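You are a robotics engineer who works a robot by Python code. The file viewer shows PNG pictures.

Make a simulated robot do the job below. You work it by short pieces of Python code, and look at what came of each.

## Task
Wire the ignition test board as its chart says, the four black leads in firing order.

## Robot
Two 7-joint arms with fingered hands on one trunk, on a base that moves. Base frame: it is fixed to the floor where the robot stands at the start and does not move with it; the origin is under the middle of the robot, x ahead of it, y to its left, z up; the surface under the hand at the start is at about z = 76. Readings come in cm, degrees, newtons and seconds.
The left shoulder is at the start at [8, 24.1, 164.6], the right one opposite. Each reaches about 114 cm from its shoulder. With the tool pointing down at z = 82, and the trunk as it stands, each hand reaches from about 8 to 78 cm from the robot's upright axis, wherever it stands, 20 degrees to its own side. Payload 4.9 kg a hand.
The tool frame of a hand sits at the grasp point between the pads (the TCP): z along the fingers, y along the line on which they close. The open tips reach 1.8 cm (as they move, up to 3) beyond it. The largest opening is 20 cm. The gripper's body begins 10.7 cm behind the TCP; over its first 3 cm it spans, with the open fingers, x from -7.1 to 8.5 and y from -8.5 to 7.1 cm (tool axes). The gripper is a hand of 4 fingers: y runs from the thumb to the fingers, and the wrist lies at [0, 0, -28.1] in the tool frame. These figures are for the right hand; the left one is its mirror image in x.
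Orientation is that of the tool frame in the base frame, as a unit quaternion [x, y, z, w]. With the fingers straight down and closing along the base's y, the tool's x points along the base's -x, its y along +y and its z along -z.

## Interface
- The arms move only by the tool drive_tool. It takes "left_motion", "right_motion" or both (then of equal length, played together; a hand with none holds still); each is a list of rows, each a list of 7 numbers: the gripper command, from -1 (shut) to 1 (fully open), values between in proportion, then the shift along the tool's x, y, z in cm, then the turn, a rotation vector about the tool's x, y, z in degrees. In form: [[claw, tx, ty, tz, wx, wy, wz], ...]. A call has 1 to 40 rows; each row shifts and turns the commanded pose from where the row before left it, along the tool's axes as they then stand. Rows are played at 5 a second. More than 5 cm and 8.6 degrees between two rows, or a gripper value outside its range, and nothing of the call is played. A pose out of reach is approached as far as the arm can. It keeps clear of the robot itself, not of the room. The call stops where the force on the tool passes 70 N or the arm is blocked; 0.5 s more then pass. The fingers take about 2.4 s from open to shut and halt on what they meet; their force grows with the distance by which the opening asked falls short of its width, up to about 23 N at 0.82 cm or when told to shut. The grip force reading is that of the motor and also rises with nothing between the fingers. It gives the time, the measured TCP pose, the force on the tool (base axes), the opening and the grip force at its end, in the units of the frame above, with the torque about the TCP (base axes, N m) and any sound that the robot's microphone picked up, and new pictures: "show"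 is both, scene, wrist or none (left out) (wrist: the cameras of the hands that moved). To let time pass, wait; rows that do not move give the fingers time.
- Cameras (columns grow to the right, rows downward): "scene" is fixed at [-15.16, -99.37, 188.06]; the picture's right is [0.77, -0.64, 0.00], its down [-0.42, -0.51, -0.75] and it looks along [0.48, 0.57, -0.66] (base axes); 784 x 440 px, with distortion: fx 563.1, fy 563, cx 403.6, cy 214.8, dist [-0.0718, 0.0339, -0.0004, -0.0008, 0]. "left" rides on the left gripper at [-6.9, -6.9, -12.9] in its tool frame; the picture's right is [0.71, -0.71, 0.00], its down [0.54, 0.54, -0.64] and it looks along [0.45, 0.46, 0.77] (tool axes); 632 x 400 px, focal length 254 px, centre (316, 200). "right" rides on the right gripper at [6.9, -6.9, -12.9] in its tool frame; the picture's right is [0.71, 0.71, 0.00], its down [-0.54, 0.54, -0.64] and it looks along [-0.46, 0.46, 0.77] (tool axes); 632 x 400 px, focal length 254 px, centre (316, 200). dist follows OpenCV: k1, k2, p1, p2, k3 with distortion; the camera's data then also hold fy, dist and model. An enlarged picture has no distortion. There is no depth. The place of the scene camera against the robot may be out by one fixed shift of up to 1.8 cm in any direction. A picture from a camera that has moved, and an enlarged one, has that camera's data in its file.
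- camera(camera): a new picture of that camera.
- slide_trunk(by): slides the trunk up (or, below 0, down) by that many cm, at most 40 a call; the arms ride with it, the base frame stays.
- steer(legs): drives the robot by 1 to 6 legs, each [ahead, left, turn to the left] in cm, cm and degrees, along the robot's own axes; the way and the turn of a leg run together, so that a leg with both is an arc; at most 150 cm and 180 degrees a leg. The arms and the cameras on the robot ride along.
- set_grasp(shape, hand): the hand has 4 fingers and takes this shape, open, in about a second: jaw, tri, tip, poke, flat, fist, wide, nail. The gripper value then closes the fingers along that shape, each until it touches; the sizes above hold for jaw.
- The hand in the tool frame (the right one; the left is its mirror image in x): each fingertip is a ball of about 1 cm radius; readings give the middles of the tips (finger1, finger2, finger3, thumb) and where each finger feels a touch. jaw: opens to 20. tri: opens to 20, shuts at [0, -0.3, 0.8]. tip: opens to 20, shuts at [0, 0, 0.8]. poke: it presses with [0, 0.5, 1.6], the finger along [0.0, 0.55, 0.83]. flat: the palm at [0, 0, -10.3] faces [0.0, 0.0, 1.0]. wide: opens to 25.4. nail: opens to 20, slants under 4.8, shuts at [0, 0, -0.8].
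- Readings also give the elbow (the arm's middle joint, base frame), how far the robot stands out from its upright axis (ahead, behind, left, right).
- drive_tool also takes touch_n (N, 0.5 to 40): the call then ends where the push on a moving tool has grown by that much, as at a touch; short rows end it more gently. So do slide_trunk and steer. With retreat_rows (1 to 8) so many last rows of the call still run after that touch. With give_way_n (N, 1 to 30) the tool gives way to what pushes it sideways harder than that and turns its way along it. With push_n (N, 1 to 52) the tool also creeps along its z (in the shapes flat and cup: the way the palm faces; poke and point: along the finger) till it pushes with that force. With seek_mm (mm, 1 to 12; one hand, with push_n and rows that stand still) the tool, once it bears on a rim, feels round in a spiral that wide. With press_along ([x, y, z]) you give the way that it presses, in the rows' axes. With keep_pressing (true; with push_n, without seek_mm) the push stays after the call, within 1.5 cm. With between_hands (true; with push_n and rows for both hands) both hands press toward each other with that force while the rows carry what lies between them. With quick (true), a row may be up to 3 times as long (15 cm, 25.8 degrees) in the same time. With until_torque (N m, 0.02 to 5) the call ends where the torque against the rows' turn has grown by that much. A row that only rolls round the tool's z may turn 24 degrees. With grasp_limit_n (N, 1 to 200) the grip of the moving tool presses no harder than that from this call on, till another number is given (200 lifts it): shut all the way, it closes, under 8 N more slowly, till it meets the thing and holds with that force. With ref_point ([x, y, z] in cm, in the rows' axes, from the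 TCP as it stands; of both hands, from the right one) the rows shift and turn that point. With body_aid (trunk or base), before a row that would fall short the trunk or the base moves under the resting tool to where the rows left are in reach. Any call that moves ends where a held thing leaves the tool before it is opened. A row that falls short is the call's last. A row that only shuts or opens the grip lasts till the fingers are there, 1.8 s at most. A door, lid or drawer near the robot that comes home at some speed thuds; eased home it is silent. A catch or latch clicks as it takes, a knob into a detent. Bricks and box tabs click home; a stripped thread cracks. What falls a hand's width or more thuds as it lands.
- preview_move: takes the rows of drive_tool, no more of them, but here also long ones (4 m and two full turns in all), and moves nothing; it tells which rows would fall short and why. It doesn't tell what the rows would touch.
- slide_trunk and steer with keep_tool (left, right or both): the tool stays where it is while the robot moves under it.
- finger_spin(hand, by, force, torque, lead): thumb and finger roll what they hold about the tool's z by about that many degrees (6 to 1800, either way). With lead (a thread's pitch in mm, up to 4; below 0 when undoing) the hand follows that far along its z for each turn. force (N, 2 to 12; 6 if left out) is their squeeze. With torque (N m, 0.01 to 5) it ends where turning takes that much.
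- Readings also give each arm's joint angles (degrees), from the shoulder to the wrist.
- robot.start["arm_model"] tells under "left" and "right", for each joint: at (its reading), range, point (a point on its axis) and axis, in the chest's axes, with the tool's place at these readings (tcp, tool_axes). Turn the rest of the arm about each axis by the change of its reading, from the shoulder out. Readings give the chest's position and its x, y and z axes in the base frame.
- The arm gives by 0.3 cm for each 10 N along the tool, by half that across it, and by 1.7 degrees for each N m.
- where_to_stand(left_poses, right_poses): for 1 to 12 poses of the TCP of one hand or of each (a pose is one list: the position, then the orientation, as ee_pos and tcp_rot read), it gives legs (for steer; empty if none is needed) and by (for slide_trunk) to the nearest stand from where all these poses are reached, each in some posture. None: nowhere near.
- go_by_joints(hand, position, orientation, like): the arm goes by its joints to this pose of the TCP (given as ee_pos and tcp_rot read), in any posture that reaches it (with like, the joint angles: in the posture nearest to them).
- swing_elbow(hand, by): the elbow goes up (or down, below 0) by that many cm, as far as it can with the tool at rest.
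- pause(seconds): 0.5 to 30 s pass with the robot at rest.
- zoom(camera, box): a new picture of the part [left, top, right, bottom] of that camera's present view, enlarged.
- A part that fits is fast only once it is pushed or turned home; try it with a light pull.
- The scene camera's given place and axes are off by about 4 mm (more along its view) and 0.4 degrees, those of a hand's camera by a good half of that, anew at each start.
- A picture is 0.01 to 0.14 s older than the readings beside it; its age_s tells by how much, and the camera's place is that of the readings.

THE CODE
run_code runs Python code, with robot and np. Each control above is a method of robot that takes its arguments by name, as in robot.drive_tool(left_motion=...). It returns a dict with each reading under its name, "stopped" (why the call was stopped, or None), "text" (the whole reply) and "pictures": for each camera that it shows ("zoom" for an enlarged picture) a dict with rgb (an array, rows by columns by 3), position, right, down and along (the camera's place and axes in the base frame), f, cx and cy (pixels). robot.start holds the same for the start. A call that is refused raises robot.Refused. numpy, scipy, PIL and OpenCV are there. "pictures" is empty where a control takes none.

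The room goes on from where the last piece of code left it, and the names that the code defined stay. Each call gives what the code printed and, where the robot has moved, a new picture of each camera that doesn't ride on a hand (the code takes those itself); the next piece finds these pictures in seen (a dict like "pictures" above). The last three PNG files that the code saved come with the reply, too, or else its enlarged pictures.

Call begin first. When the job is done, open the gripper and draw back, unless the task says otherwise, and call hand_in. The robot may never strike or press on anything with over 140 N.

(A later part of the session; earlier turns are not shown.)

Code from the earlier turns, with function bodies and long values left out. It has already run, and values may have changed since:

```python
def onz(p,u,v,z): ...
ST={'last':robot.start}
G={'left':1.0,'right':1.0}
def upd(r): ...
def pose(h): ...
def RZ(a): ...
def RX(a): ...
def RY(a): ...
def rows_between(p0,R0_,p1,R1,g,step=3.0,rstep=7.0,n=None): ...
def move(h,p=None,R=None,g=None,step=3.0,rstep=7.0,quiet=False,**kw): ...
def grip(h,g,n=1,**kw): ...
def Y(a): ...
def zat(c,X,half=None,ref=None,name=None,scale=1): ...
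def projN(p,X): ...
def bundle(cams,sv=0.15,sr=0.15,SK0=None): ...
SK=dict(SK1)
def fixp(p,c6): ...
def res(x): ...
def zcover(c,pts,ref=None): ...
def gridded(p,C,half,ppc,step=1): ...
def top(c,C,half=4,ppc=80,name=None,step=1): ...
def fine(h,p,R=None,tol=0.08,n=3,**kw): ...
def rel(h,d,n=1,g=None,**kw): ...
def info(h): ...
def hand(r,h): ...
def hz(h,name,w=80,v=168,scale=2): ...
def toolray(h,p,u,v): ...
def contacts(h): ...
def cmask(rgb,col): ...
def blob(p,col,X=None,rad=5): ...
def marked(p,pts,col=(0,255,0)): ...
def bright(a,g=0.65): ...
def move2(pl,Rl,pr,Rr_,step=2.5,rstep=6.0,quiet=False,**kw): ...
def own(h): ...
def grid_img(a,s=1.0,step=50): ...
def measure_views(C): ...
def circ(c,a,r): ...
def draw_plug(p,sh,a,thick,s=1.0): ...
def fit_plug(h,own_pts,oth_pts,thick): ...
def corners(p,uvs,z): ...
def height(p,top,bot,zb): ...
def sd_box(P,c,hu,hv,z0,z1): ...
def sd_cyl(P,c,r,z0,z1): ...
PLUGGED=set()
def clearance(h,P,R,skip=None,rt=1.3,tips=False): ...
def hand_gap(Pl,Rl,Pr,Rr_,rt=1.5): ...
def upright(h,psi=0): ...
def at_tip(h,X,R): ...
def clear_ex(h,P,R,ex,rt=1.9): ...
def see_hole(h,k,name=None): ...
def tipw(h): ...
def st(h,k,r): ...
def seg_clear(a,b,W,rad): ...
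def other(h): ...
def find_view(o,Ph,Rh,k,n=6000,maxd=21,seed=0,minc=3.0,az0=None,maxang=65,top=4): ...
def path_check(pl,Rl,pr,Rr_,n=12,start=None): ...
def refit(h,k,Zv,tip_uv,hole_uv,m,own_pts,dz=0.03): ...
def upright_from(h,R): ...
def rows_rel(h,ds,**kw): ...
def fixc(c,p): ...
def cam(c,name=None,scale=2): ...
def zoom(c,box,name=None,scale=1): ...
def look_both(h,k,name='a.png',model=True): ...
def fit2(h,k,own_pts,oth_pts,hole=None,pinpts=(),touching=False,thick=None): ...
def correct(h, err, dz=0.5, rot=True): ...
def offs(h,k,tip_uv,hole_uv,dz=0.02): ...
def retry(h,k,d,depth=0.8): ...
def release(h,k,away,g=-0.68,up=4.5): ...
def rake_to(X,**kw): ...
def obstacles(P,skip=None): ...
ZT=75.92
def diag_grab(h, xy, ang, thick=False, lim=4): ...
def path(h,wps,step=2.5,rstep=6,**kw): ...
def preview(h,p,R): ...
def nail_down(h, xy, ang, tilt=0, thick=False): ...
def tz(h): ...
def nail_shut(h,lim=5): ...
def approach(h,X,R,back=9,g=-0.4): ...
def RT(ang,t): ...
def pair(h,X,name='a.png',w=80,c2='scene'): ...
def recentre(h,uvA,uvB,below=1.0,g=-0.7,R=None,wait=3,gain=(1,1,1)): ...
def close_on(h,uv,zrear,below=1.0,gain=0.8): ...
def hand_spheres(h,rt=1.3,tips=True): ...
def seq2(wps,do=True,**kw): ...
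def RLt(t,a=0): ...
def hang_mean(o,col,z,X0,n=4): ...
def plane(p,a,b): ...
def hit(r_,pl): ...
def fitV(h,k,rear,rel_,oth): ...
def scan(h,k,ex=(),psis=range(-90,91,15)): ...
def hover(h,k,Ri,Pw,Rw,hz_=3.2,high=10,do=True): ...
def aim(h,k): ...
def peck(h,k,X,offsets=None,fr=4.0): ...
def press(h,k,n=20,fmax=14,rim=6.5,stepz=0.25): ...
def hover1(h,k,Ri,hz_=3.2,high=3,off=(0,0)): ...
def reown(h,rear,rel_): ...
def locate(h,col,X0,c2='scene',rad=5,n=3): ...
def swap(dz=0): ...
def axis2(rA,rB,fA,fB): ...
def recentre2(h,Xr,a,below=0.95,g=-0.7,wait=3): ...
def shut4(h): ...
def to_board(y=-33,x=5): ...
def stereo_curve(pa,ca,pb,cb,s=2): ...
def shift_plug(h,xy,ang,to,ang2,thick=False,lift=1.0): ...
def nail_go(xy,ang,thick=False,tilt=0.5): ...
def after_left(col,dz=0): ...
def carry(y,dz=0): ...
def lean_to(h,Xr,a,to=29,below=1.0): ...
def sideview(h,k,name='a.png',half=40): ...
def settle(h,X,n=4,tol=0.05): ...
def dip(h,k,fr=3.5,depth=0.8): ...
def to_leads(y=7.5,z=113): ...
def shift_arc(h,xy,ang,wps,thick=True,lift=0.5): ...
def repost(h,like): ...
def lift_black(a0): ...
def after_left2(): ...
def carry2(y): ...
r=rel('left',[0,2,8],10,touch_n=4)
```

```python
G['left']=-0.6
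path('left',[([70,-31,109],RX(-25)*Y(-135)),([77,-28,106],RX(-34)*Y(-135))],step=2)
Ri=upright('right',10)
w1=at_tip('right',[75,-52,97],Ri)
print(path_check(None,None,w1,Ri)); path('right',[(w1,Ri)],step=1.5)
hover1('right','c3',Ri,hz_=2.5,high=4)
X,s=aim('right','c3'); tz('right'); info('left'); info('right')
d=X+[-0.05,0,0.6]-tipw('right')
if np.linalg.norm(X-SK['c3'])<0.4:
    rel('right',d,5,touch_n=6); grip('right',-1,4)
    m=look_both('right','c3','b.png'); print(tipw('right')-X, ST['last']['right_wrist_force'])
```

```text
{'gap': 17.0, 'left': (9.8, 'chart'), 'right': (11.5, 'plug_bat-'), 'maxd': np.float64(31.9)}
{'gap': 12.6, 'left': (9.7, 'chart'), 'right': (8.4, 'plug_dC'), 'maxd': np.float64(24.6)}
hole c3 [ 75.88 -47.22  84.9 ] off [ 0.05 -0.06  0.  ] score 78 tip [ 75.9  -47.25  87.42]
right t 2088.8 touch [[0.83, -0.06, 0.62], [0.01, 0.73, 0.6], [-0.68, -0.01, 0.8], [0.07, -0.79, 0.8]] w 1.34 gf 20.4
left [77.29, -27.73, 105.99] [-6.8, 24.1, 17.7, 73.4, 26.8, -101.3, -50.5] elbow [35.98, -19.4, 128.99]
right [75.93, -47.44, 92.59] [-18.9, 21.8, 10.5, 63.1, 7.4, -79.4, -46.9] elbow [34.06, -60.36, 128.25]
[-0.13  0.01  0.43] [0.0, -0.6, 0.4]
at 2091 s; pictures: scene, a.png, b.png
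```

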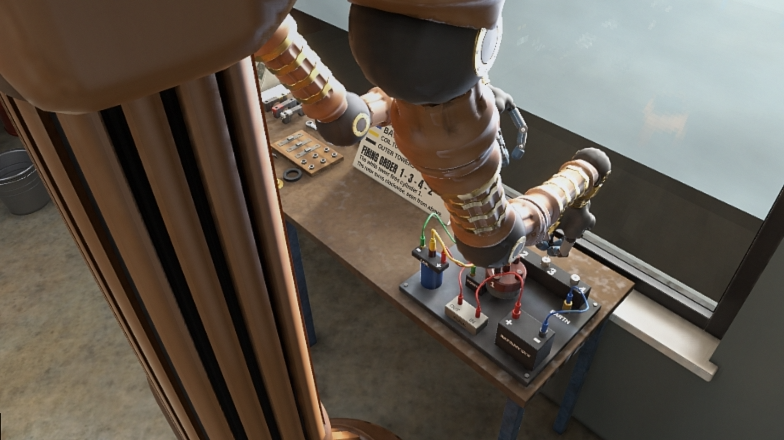

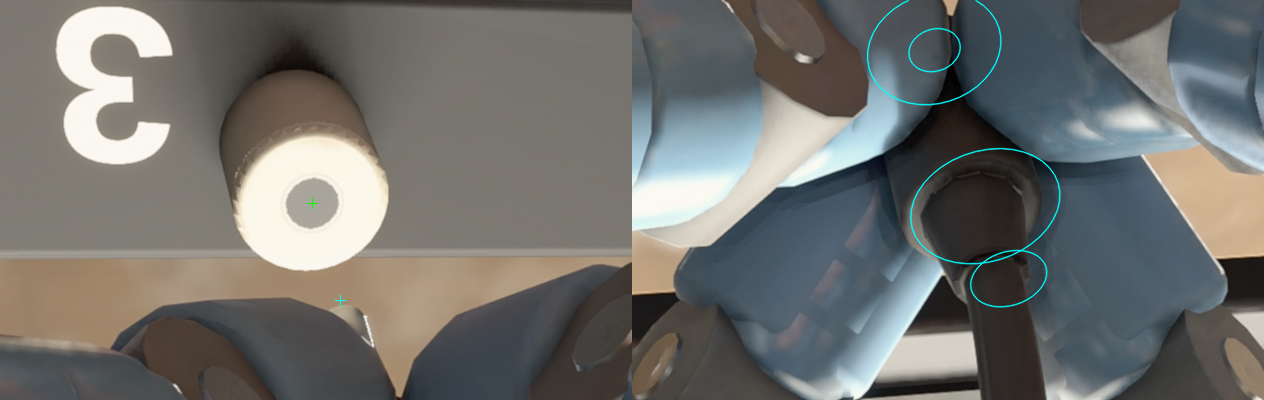

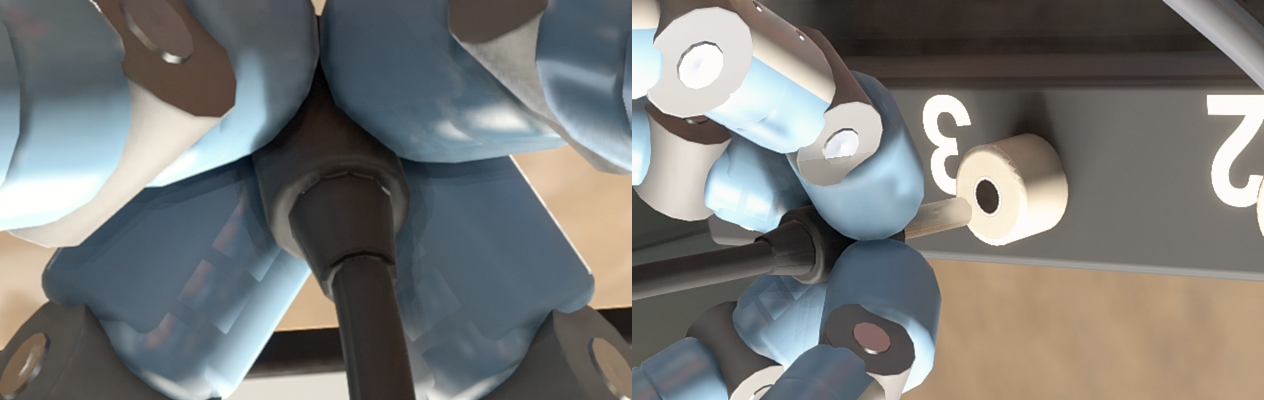

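```python
err=fit2('right','c3',dict(rear=(341,208),rel=(362,277)),dict(tip=(336,210),rear=(171,244),rel=(136,255)),hole=(355,196),pinpts=[(278,221)])
correct('right',err,dz=0.25); grip('right',-1,4)
m=look_both('right','c3'); print(tipw('right')-SK['c3'])
```

```text
right sh [-0.17 -0.33  2.27] tilt in hand 11.1 world axis [-0.04 -0.01  1.  ] tip-hole [ 0.21 -0.16  0.53] dq [ 0.12  0.13 -0.06] dh [ 0.07 -0.06  0.07] maxres 0.9 finger clr [0.58 0.65 0.24 0.27]
[0.07 0.14 0.25]
at 2093 s; pictures: scene, a.png
```

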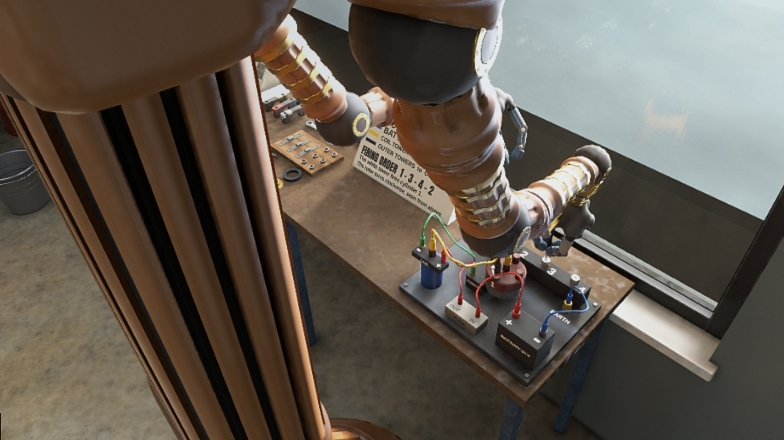

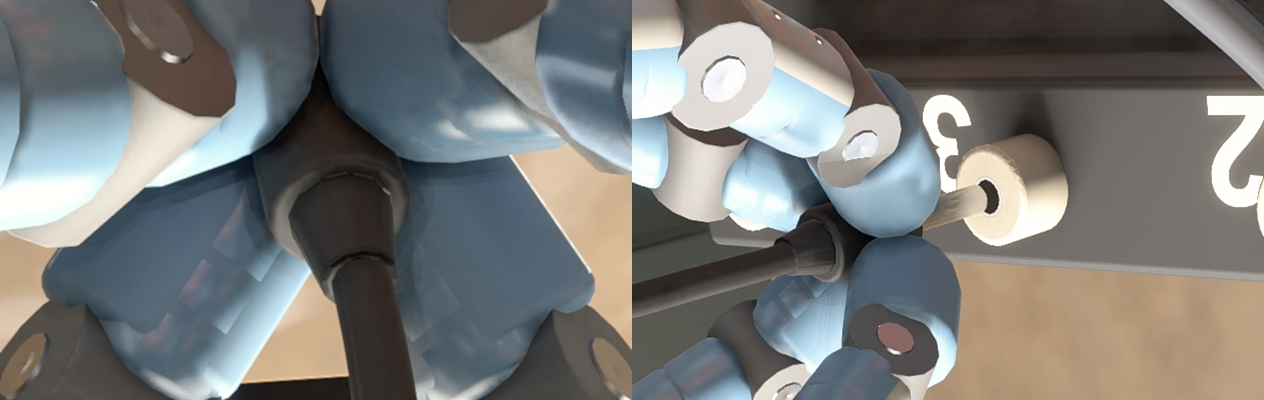

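```python
rel('right',[-0.02,-0.07,0.0],1); grip('right',-1,3)
ok=dip('right','c3')
if ok: ok=press('right','c3',n=24,stepz=0.3)
print(ok)
if ok:
    r=release('right','c3',[2,-3,19],g=-0.55,up=6)
    zat('left',SK['c3']+[0,0,2],half=70,name='a.png',scale=1.2)
else: m=look_both('right','c3')
```

```text
dip [ 0.   -0.   -0.72] F [0.8, -1.9, -0.3]
-1.05:1 | -1.31:3 | -1.57:3 | -1.73:3 | -1.99:6 | -2.08:10 | -2.27:15 | -2.71:12 | -2.97:12 | -3.22:11 heard: snap | -3.27:20 F [-1.8, -4.1, 19.5] 
True
right t 2114.1 pos [75.94, -47.19, 86.83] F [-0.1, 0.0, -0.6] w 4.32 gf 0.0 
   tips [[3.21, 0.07, 0.85], [0.03, 3.13, 0.88], [-3.19, -0.01, 0.93], [0.0, -3.2, 0.81]] 
   touch None  
right t=2123.3 pos [77.99, -50.44, 105.82] F [-0.4, -0.3, 0.5] w 4.38 gf 0.1 stop: None
   err [ 0.05 -0.25 -0.01] 0.4 deg
at 2123 s; pictures: scene, a.png
```

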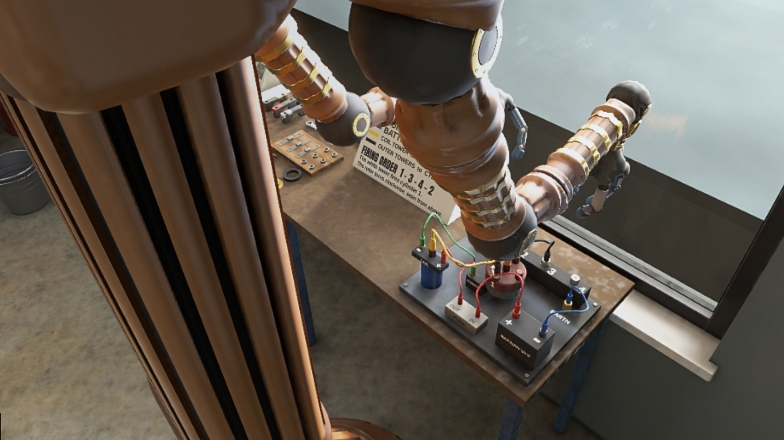

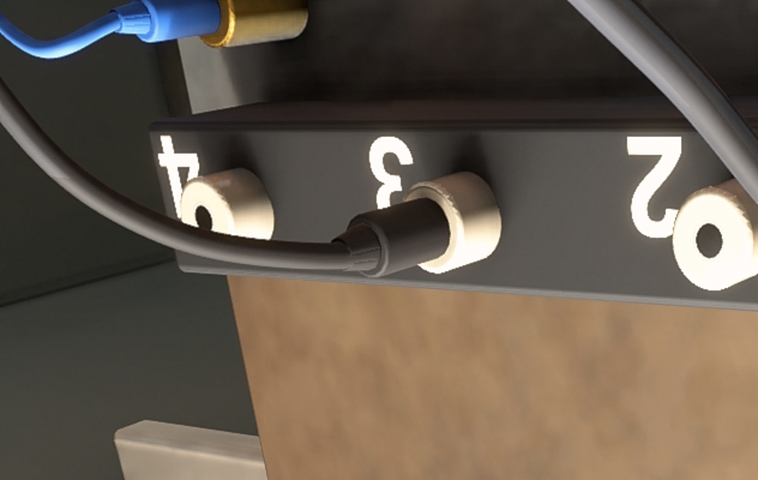

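```python
G['left']=G['right']=-0.5
move2([75,-27,113],RLt(38),[76,-54,113],RX(38)*Y(-45),quiet=True)
move2([46,-22,112],RLt(38),[44,-62,112],RX(38)*Y(-45),quiet=True)
b=ST['last']['robot x, y, heading']
r=upd(robot.steer(legs=[[4-b[0],50-b[1],-b[2]]])); print(r['robot x, y, heading'],r['stopped'])
G['left']=G['right']=0.7
move2([62,66,104],Y(-135),[62,40,106],RX(10)*Y(-45),quiet=True); info('left'); info('right')
cam('left','a.png',2); cam('right','b.png',2)
```

```text
[2.34, 49.62, 1.2] None
left [62.27, 66.0, 103.9] [44.7, 61.3, -112.1, 96.6, 57.3, -73.7, 16.4] elbow [39.61, 98.67, 145.65]
right [62.08, 40.13, 106.0] [-22.9, 9.1, 14.8, 99.5, 7.5, -106.4, -33.5] elbow [21.74, 29.02, 124.99]
at 2142 s; pictures: scene, a.png, b.png
```

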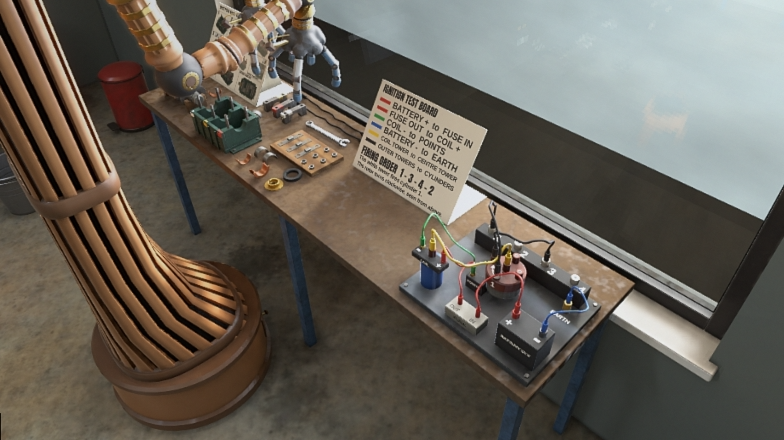

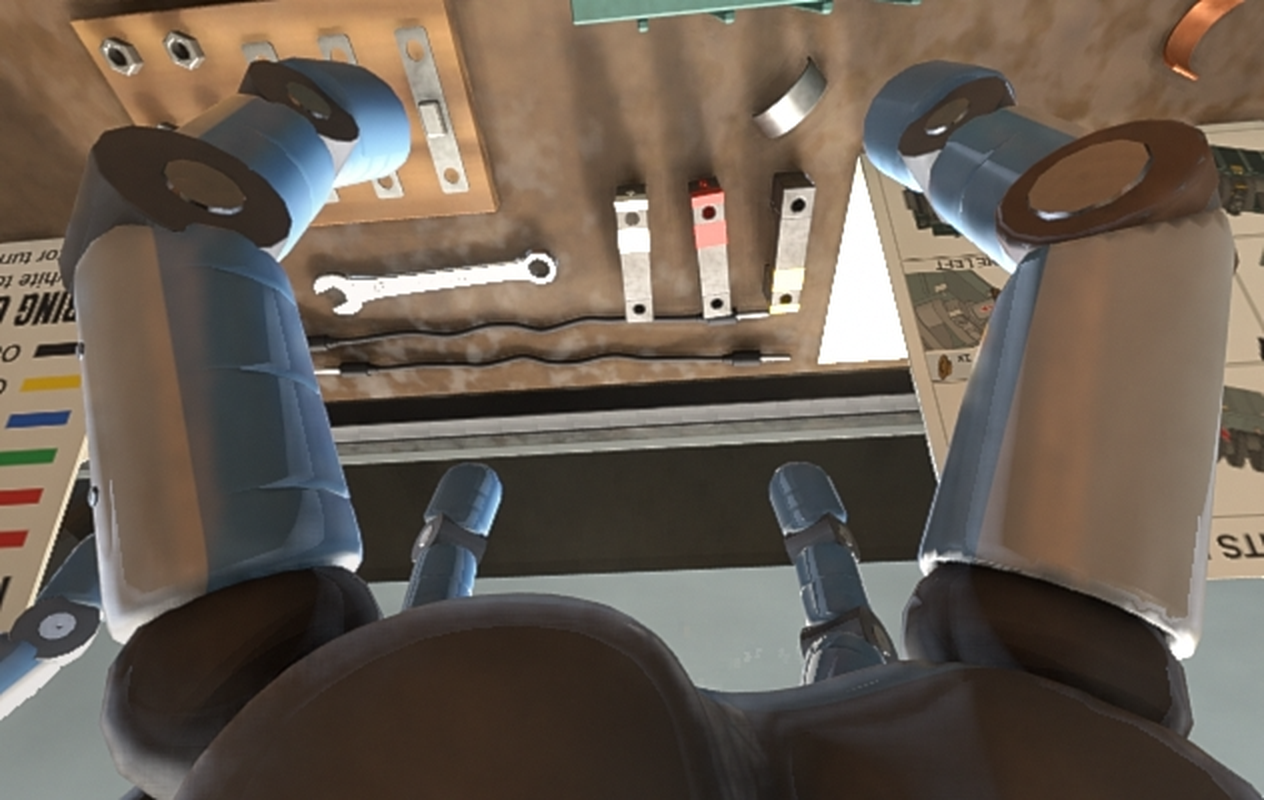

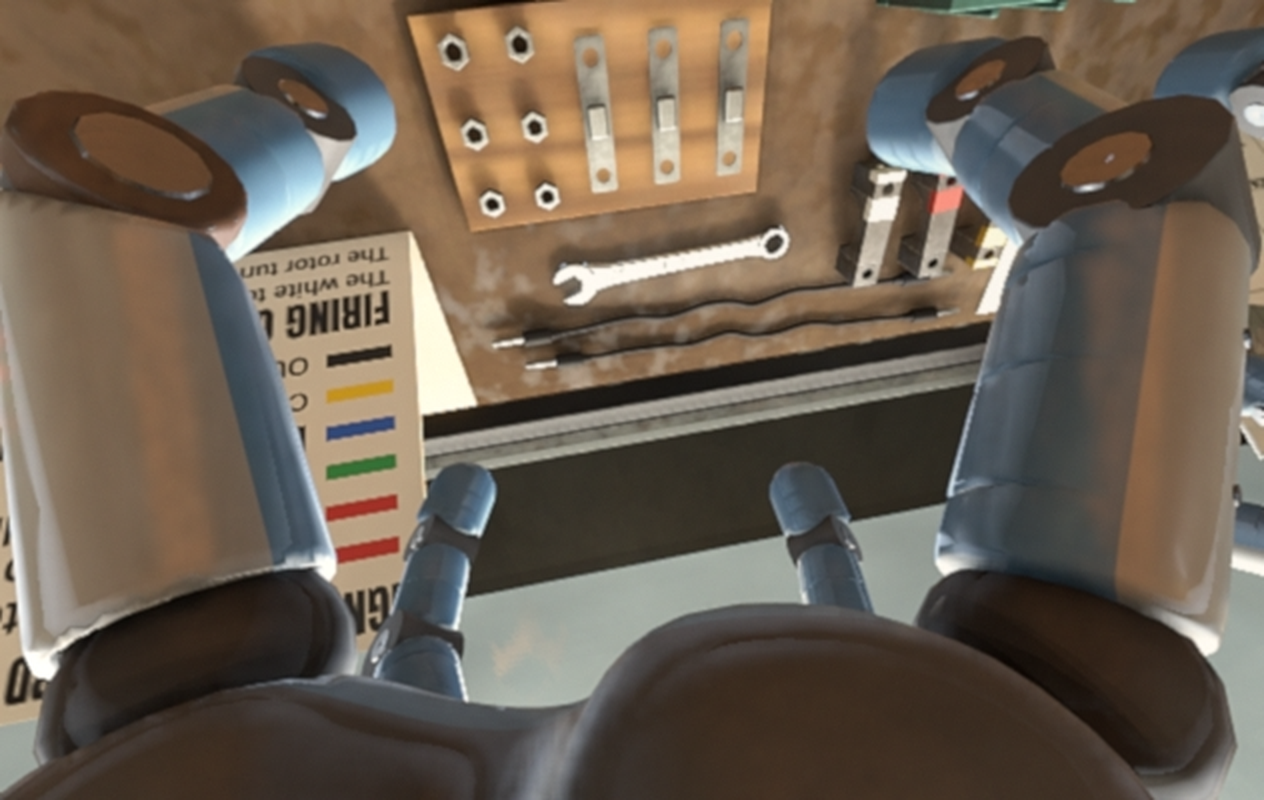

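```python
G['left']=-0.5
move('left',[45,72,108],RLt(30),quiet=True); info('left')
move('right',[76,50,102],Y(-45),quiet=True); info('right')
im,z=top('right',[77,39,ZT+0.6],half=(15,13),ppc=36,name='a.png',step=2)
im,z=top('right',[75,63,ZT+0.6],half=(15,13),ppc=36,name='b.png',step=2)
cam('right','c.png',1.5)
```

```text
left [44.86, 72.3, 108.02] [84.9, 64.3, -127.8, 118.3, 72.5, -53.2, -8.7] elbow [15.75, 112.58, 146.81]
right [75.8, 50.08, 101.94] [-24.3, 32.4, 8.8, 60.2, -4.4, -92.0, -27.4] elbow [35.84, 36.7, 133.1]
at 2146 s; pictures: scene, a.png, b.png, c.png
```

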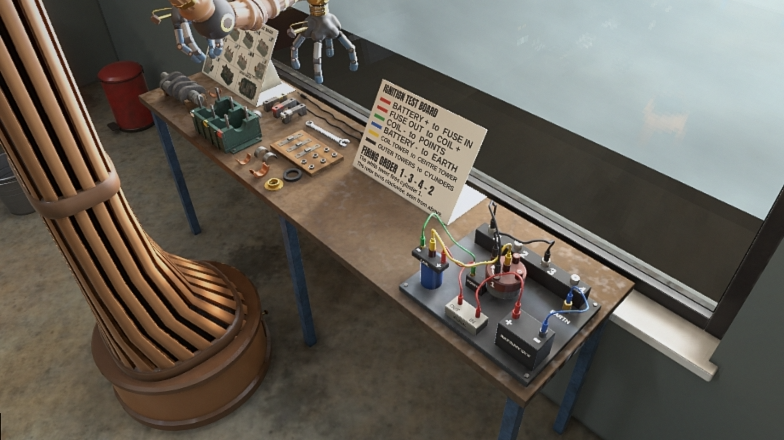

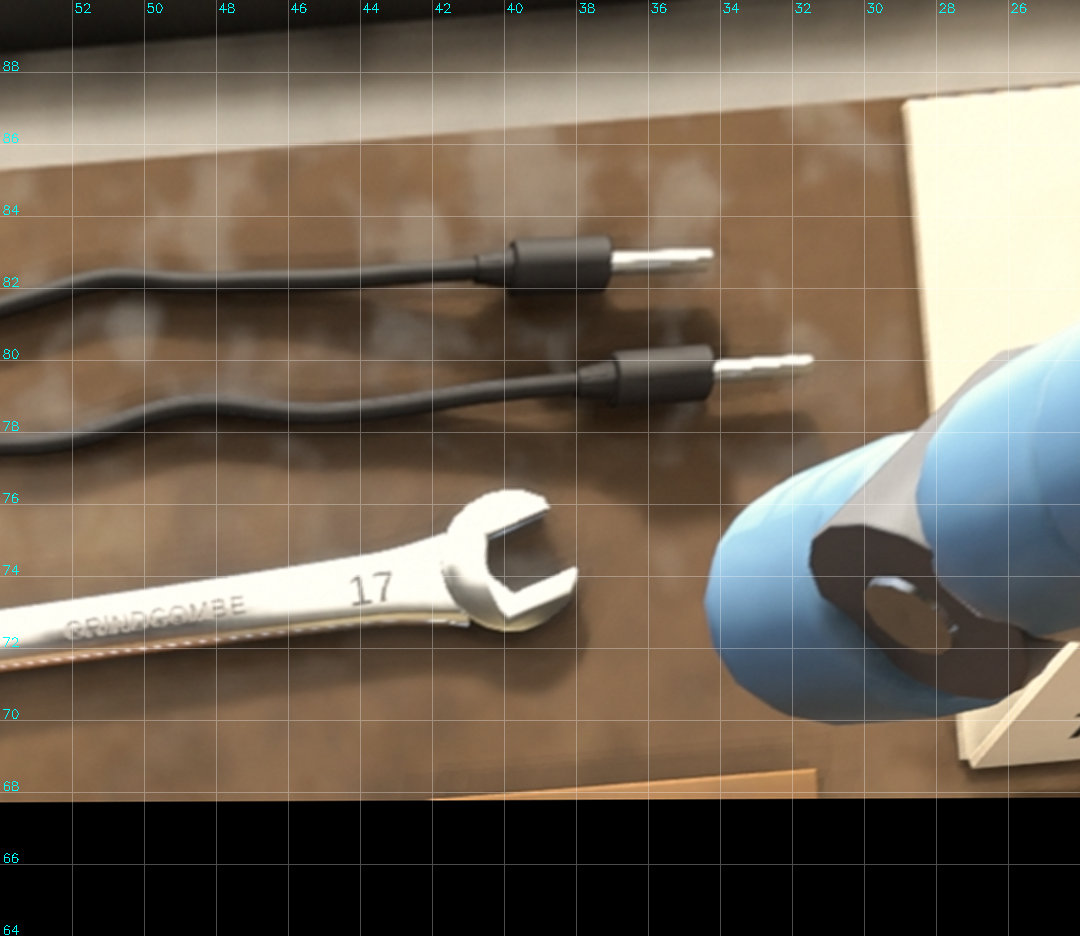

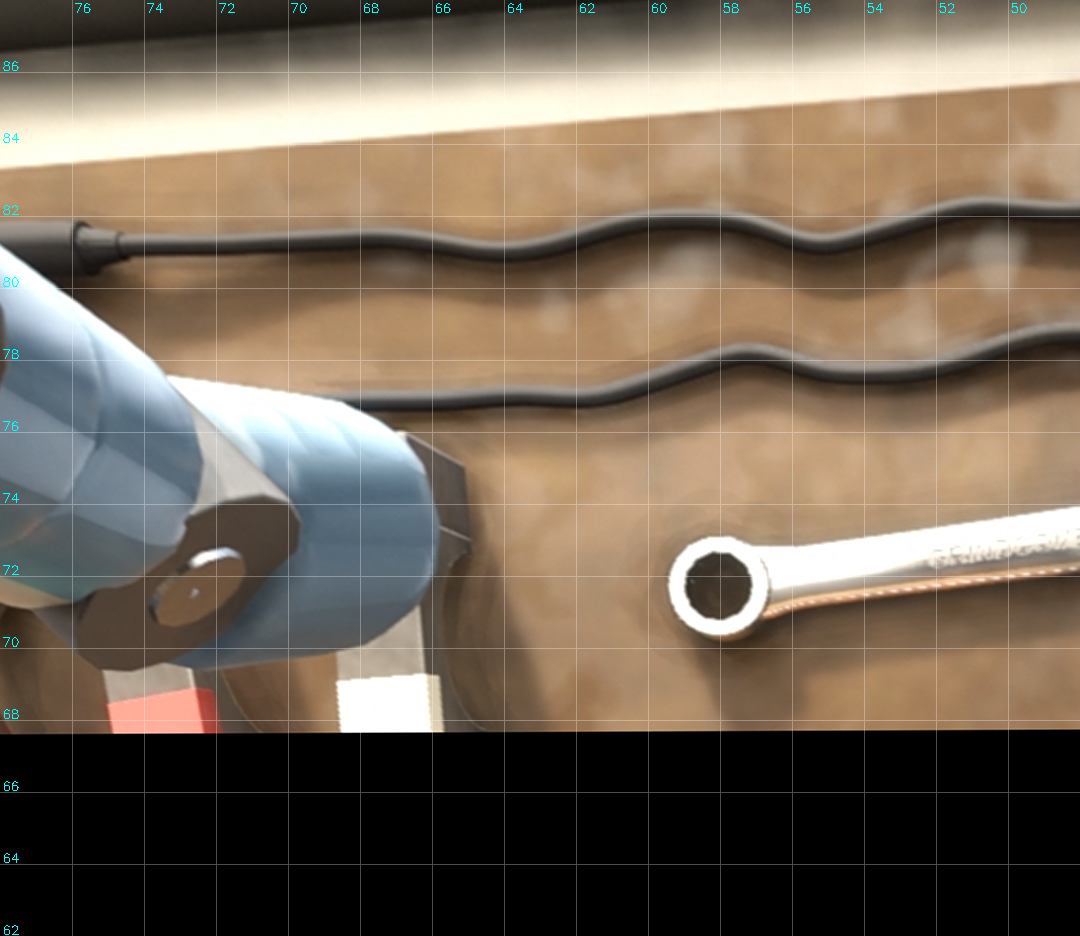

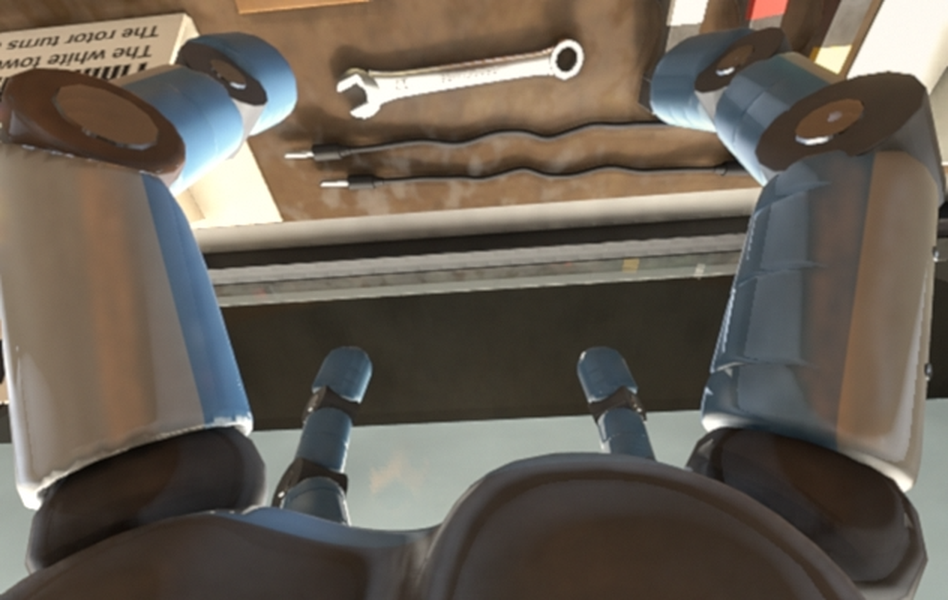

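```python
G['right']=-0.2
move('right',[80,48,99],RZ(-50)*RY(-10)*Y(-45),quiet=True) if False else None
move('right',[78,47,98],RX(-22)*Y(-45),quiet=True); info('right')
cam('right','a.png',2)
```

```text
right [78.49, 47.05, 97.81] [-24.3, 52.5, 0.3, 13.9, -20.6, -76.9, -12.7] elbow [45.14, 41.99, 144.58]
at 2148 s; pictures: scene, a.png
```

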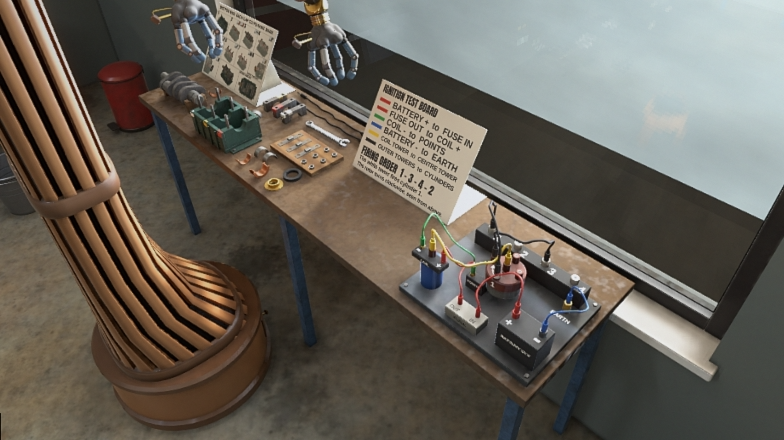

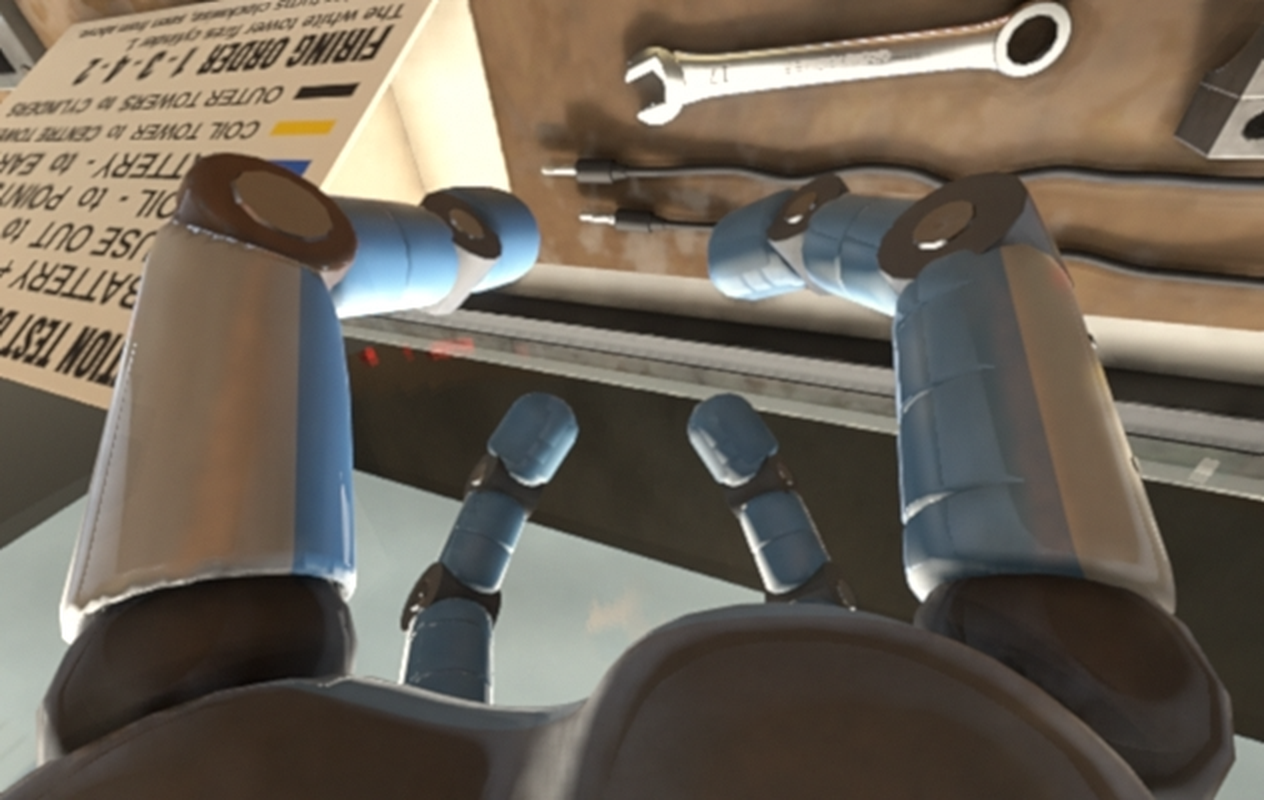

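```python
pr=cam('right')
for uv in [(392,90),(428,185),(473,0),(510,185)]: print(onz(pr,uv[0]/2,uv[1]/2,ZT+0.3))
G['right']=-0.5
path('right',[([74,48,106],Y(-45)),([44,28,107],RX(25)*Y(-45))],step=3)
b=ST['last']['robot x, y, heading']
r=upd(robot.steer(legs=[[5-b[0],22-b[1],-b[2]]])); print(r['robot x, y, heading'],r['stopped'])
move('left',[52,45,100],RLt(15),quiet=True); info('left')
repost('left',[10,5,0,105,0,-100,0]); info('right')
print(ST['last']['text'][:1500])
```

```text
[75.58 19.2  76.22]
[82.19 20.27 76.22]
[70.36 27.66 76.22]
[81.35 28.22 76.22]
[5.06, 22.04, -0.3] None
left [52.15, 44.84, 100.01] [74.2, 59.4, -127.6, 109.6, 56.1, -59.3, 4.8] elbow [26.92, 80.9, 143.6]
None
left [52.16, 44.83, 100.07] [-14.4, -9.3, 20.2, 109.6, 18.3, -101.4, -46.7] elbow [10.75, 48.15, 123.56]
right [46.1, -0.75, 107.31] [-15.1, -15.6, 26.4, 121.7, 33.3, -109.1, -44.0] elbow [5.56, -5.94, 124.31]
time: 2164.5
left_ee_pos: [52.16, 44.83, 100.07]
left_tcp_rot: [0.915, 0.381, -0.048, 0.119]
left_wrist_force: [-0.2, -0.5, 0.6]
left_moment: [0.01, -0.02, -0.03]
left_grip_width: 5.01
left_grip_force: 0.1
left_shape: jaw
left_fingertips: [[-3.46, -0.01, 0.79], [-0.04, 3.51, 0.8], [3.45, 0.01, 0.81], [0.04, -3.44, 0.82]]
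left_joint angles: [-14.4, -9.3, 20.2, 109.6, 18.3, -101.4, -46.7]
left_elbow: [10.75, 48.15, 123.56]
right_ee_pos: [46.1, -0.75, 107.31]
right_tcp_rot: [0.382, 0.899, 0.199, -0.083]
right_wrist_force: [0.5, 0.3, -0.3]
right_moment: [0.01, 0.02, 0.0]
right_grip_width: 4.97
right_grip_force: 0.1
right_shape: jaw
right_fingertips: [[3.41, 0.0, 0.77], [0.03, 3.42, 0.77], [-3.39, 0.01, 0.8], [0.06, -3.56, 0.78]]
right_joint angles: [-15.1, -15.6, 26.4, 121.7, 33.3, -109.1, -44.0]
right_elbow: [5.56, -5.94, 124.31]
trunk travel left (down, up): [-70.1, 13.9]
robot x, y, heading: [5.05, 21.99, -0.3]
stands out: [53.8, 30.0, 35.4, 40.2]
chest position: [5.67, 21.92, 168.35]
chest axes: [[1.0, -0.0037, -0.0018], [0.0037, 1.0, 0.0001], [0.0018, -0.0001, 1.0]]
stops so far: 1
at 2165 s; pictures: scene
```

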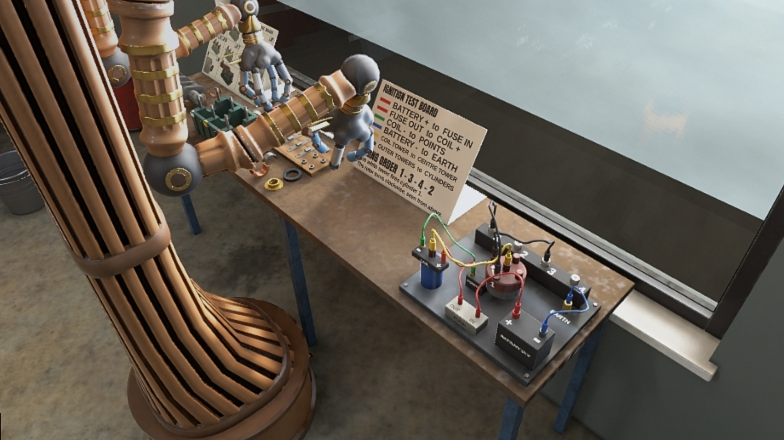

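```python
upd(robot.slide_trunk(by=-10)) if False else None
move2([52,45,110],RLt(15),[44,-1,112],RX(30)*Y(-45),quiet=True)
upd(robot.slide_trunk(by=-10)); info('left'); info('right')
def chart_clr(h,P,R,rt=2.3):
    S=hand_spheres(h,rt,False); W=np.array(P)+R.apply(S[:,:3]); d=obstacles(W-[0,0.65,0])['chart']-S[:,3]; i=d.argmin(); return round(d[i],1),S[i]
for lean in (0,4,8):
    R=RX(-lean)*Y(-130); print(lean,chart_clr('left',[79.6,35.6,78],R),chart_clr('left',[79.6,35.6,84],R),chart_clr('left',[82.65,38.4,78],R))
print(robot.preview_move(left_motion=rows_between(*pose('left'),np.array([82.65,38.4,77.5]),RX(-4)*Y(-130),-0.7,4,8))['text'][:400])
```

```text
left [52.04, 44.95, 100.08] [-28.5, -7.1, 34.9, 120.6, 21.1, -114.9, -42.3] elbow [12.72, 49.3, 114.02]
right [43.83, -0.89, 102.01] [-13.2, -16.6, 29.0, 127.0, 41.2, -114.6, -43.3] elbow [4.87, -5.96, 114.85]
0 (np.float64(1.4), array([ -2.2,   2.2, -13.5,   3.2])) (np.float64(1.2), array([ -2.2,   2.2, -13.5,   3.2])) (np.float64(4.4), array([ -3.6,   0. , -13.8,   3.3]))
4 (np.float64(2.3), array([-6.55,  0.  , -4.7 ,  1.3 ])) (np.float64(1.8), array([-6.55,  0.  , -4.7 ,  1.3 ])) (np.float64(5.3), array([ -3.6,   0. , -13.8,   3.3]))
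8 (np.float64(2.5), array([-6.55,  0.  , -4.7 ,  1.3 ])) (np.float64(2.2), array([-6.55,  0.  , -4.7 ,  1.3 ])) (np.float64(6.2), array([-6.55,  0.  , -4.7 ,  1.3 ]))
left hand would fall short: row 10 (row 10: the arm is stretched; short by 0.7 cm and 0.0 degrees; the last pose is in reach with the trunk moved by -15.0 cm; with body_aid the robot looks for a place from which the rows are in reach)
left fingertips at the last pose, as now bent (base frame): [[80.5, 35.7, 76.8], [85.4, 36.1, 76.8], [84.9, 41.0, 76.5], [80.0, 40.6, 76.5]]
at 2168 s; pictures: scene
```

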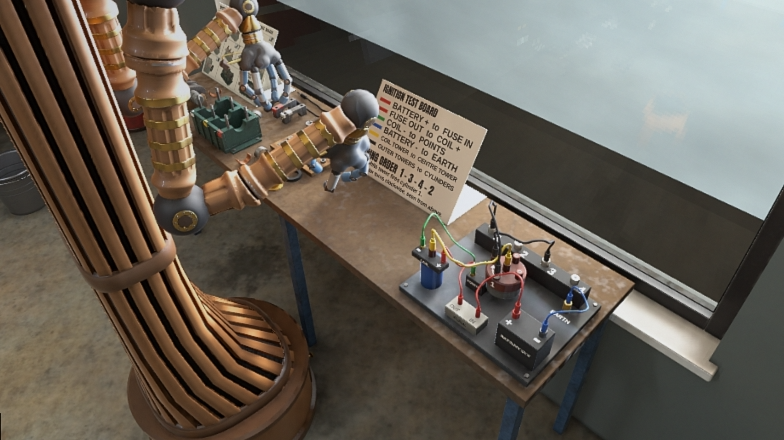

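```python
G['left']=0.2
move('left',[72,43,104],Y(-130),quiet=True,grasp_limit_n=200)
upd(robot.slide_trunk(by=-6))
move('left',[78,41.5,89],Y(-130),quiet=True); info('left'); print(chart_clr('left',*pose('left'),rt=7))
im,z=top('left',[79,37,ZT+0.8],half=(8,7),ppc=56,name='a.png',step=1)
```

```text
left [60.63, 44.25, 95.25] [-106.3, -27.3, 90.7, 112.2, 37.0, -105.4, -14.0] elbow [23.19, 64.41, 112.37]
(np.float64(15.1), array([ 0.  ,  8.75, -1.8 ,  1.25]))
at 2174 s; pictures: scene, a.png
```

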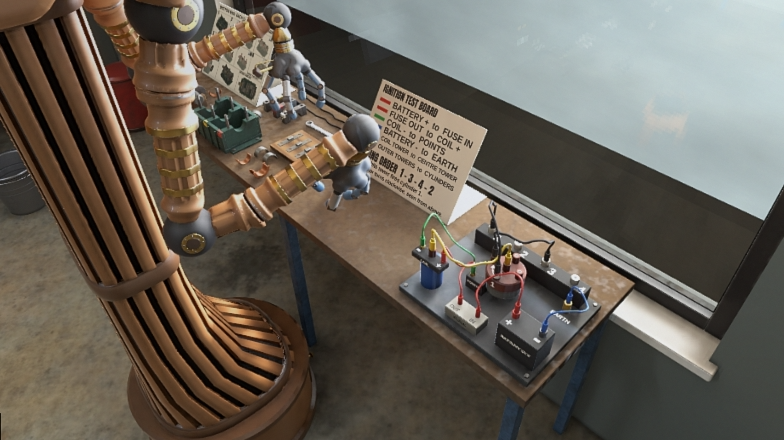

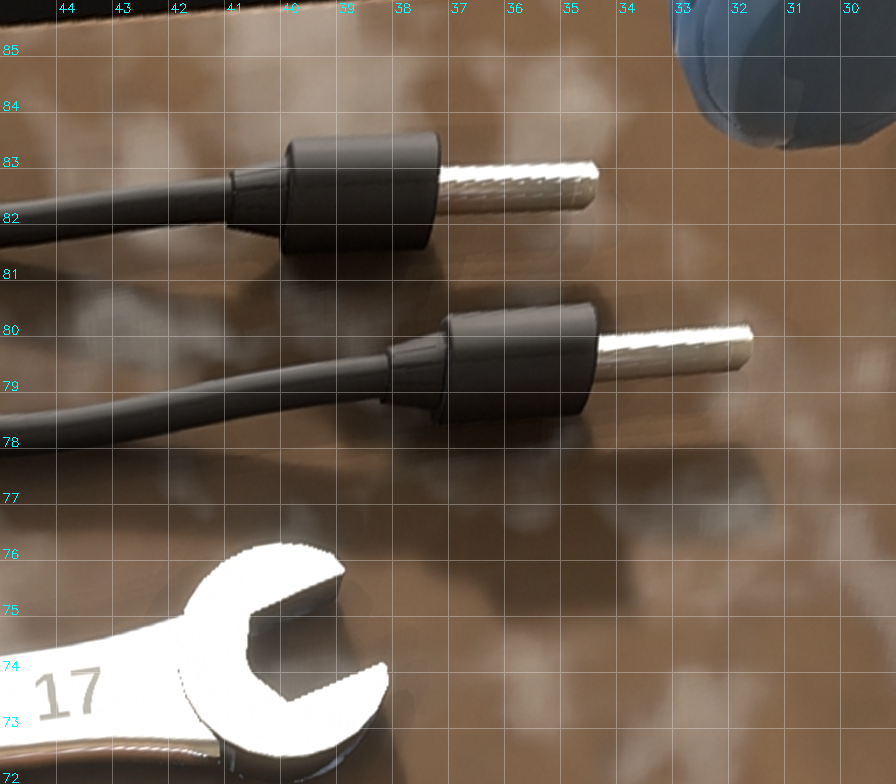

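```python
print(robot.start['arm_model']['left'] if False else [(j.get('range')) for j in robot.start['arm_model']['left']['joints']] if 'joints' in robot.start['arm_model']['left'] else robot.start['arm_model']['left'])
def by_joints(h,P,R,like):
    try:
        r=upd(robot.go_by_joints(hand=h,position=[float(v) for v in P],orientation=[float(v) for v in R.as_quat()],like=like)); print(r['stopped'])
    except robot.Refused as e: print('refused',e)
    info(h)
G['left']=-0.5; grip('left',-0.5,2)
upd(robot.slide_trunk(by=12)); info('left')
repost('left',[-10,15,5,100,5,-105,-30])
```

```text
{'at': [19.36, 15.21, 7.39, 100.14, -2.07, -115.08, 62.61], 'range': [[-107.0, 107.0], [-66.0, 124.0], [-147.0, 147.0], [2.0, 147.0], [-164.0, 164.0], [-115.0, 115.0], [-172.0, 172.0]], 'point': [[7.37, 23.89, 11.1], [7.41, 23.9, 0.07], [10.78, 25.08, -12.86], [22.19, 29.66, -41.95], [34.43, 35.83, -40.01], [56.93, 47.51, -27.96], [56.97, 47.52, -34.96]], 'axis': [[-0.0036, -0.0012, 1.0], [0.3316, -0.9434, 0.0001], [-0.251, -0.0881, 0.964], [0.4458, -0.8945, 0.0343], [-0.8016, -0.416, -0.4293], [0.4599, -0.8879, 0.0016], [-0.0061, -0.0014, 1.0]], 'slides': [False, False, False, False, False, False, False], 'tcp': [57.1, 47.55, -56.03], 'tool_axes': [[-1.0, 0.0001, -0.0061], [0.0001, 1.0, 0.0014], [0.0061, 0.0014, -1.0]]}
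left [60.58, 44.32, 107.26] [-106.3, -27.3, 90.5, 112.0, 37.0, -105.2, -14.0] elbow [23.47, 64.56, 124.66]
None
left [60.54, 44.29, 107.22] [50.0, 7.6, -50.5, 111.8, 16.4, -115.5, -35.3] elbow [21.78, 50.46, 120.23]
at 2187 s; pictures: scene
```

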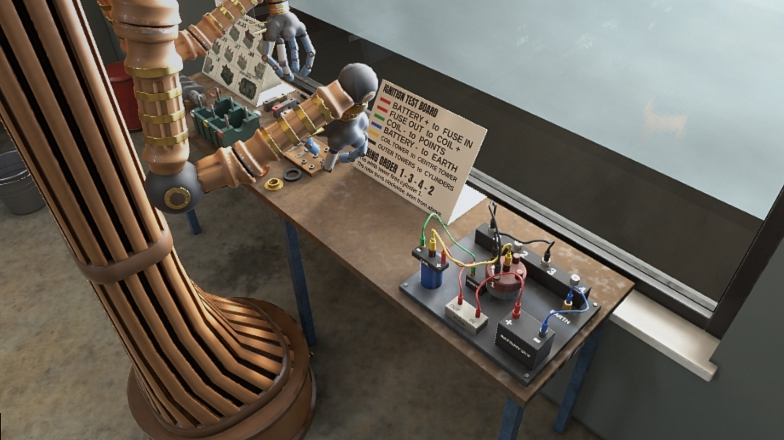

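```python
r=move('left',[74,44,100],Y(-130)); info('left')
repost('left',[-5,30,0,70,0,-95,-30])
upd(robot.slide_trunk(by=-10)); info('left'); info('right'); print(ST['last']['chest position'])
```

```text
left t=2188.8 pos [73.99, 44.14, 100.03] F [0.1, 0.9, 0.0] w 4.94 gf 0.2 stop: None
   err [-0.01  0.14  0.03] 0.1 deg
left [73.99, 44.14, 100.03] [33.6, 26.4, -51.1, 82.7, 20.4, -99.3, -21.9] elbow [33.77, 55.59, 125.5]
None
left [73.98, 43.99, 100.08] [8.0, 19.9, -13.0, 82.6, 4.5, -101.9, -34.6] elbow [32.7, 47.82, 123.71]
left [74.02, 44.04, 90.09] [6.8, 19.8, -11.4, 82.3, 3.9, -101.7, -35.1] elbow [32.43, 47.56, 114.01]
right [43.78, -0.94, 98.15] [-13.1, -16.8, 29.0, 127.2, 41.2, -114.6, -43.2] elbow [4.62, -5.98, 110.62]
[5.93, 21.96, 154.6]
at 2193 s; pictures: scene
```

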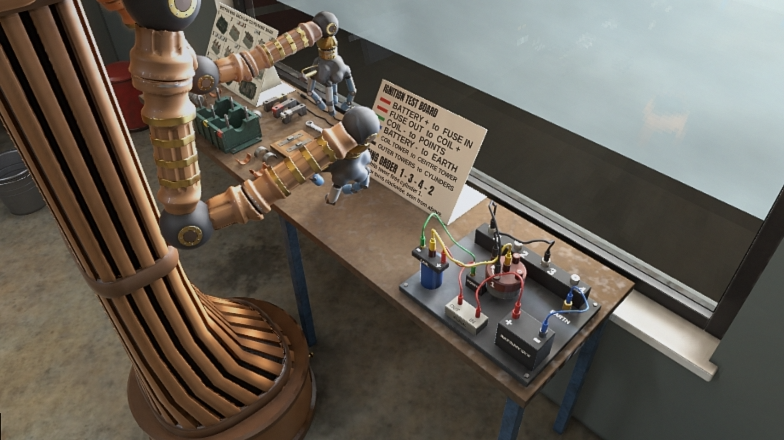

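```python
def diag_at(h,xy,ang,lean=0,g=-0.73,lim=4,push=3):
    R=RX(-lean)*Y((-135 if h=='left' else -45)+ang); off=R.apply([0,0,0.8]); off[2]=0
    grip(h,g,2,grasp_limit_n=200)
    r=move(h,np.array([xy[0],xy[1]+2,ZT+8])-off,R,quiet=True,step=1.5,touch_n=5)
    if r['stopped']: return r
    r=move(h,np.array([xy[0],xy[1],ZT+4.5])-off,R,quiet=True,step=1,touch_n=4)
    if r['stopped']: return r
    fine(h,np.array([xy[0],xy[1],ZT+3.3])-off,R,tol=0.12,n=2,touch_n=4)
    r=rel(h,[0,0,-1.8],12,touch_n=2.5); hand(r,h)
    grip(h,g,2,push_n=push); r=grip(h,-1,5,grasp_limit_n=lim,push_n=push); hand(r,h); return r
r=diag_at('left',(79.52,35.75),5.5,lean=2)
t=r.get('left_touch')
if t is not None and sum(x is not None for x in t)==4:
    r=rel('left',[0,0.8,2.2],4); tz('left')
    for i in range(5): upd(robot.pause(seconds=3)); tz('left')
hz('left','a.png',scale=1.5)
```

```text
left t=2203.4 pos [79.51, 35.78, 79.15] F [-0.1, 0.2, -0.1] w 2.72 gf 0.1 stop: None
left t 2205.8 pos [79.44, 35.76, 78.02] F [-0.4, 0.2, 0.7] w 2.75 gf 0.1 
   tips [[-2.29, -0.02, 0.73], [-0.04, 2.35, 0.88], [2.31, -0.01, 0.83], [0.0, -2.24, 0.85]] 
   touch [None, None, [3.45, 0.54, 0.82], None] stopped in row 10 (left hand): the force on the tool changed by as much as was asked; the commanded pose now lies on the row's line, as far along as the tool got 
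left t 2207.6 pos [79.47, 35.86, 78.07] F [0.1, 0.6, 1.3] w 2.28 gf 4.5 
   tips [[-1.92, -0.03, 0.8], [0.03, 2.01, 0.83], [2.17, -0.01, 0.86], [-0.04, -2.0, 0.8]] 
   touch [[-1.46, 0.45, 1.02], [-0.4, 1.36, 0.98], [1.56, -0.45, 1.29], [0.4, -1.44, 0.99]]  
left t 2209.5 touch [[-1.38, 0.37, 1.06], [-0.43, 1.28, 0.98], [1.42, -0.39, 1.11], [0.32, -1.35, 0.93]] w 2.31 gf 3.9
left t 2212.5 touch [[-1.33, 0.34, 0.95], [-0.51, 1.37, 0.95], [1.4, -0.43, 1.07], [0.4, -1.39, 1.03]] w 2.31 gf 4.1
left t 2215.5 touch [[-1.35, 0.28, 1.04], [-0.49, 1.24, 1.06], [1.36, -0.4, 1.08], [0.48, -1.4, 1.06]] w 2.31 gf 4.8
left t 2218.5 touch [[-1.37, 0.33, 0.98], [-0.52, 1.31, 1.08], [1.35, -0.37, 1.1], [0.46, -1.37, 1.01]] w 2.31 gf 3.9
left t 2221.5 touch [[-1.35, 0.35, 1.0], [-0.53, 1.33, 0.96], [1.35, -0.36, 1.06], [0.36, -1.36, 1.06]] w 2.31 gf 4.0
left t 2224.5 touch [[-1.37, 0.33, 1.0], [-0.54, 1.26, 1.01], [1.4, -0.46, 1.07], [0.35, -1.33, 0.91]] w 2.31 gf 4.1
at 2225 s; pictures: scene, a.png
```

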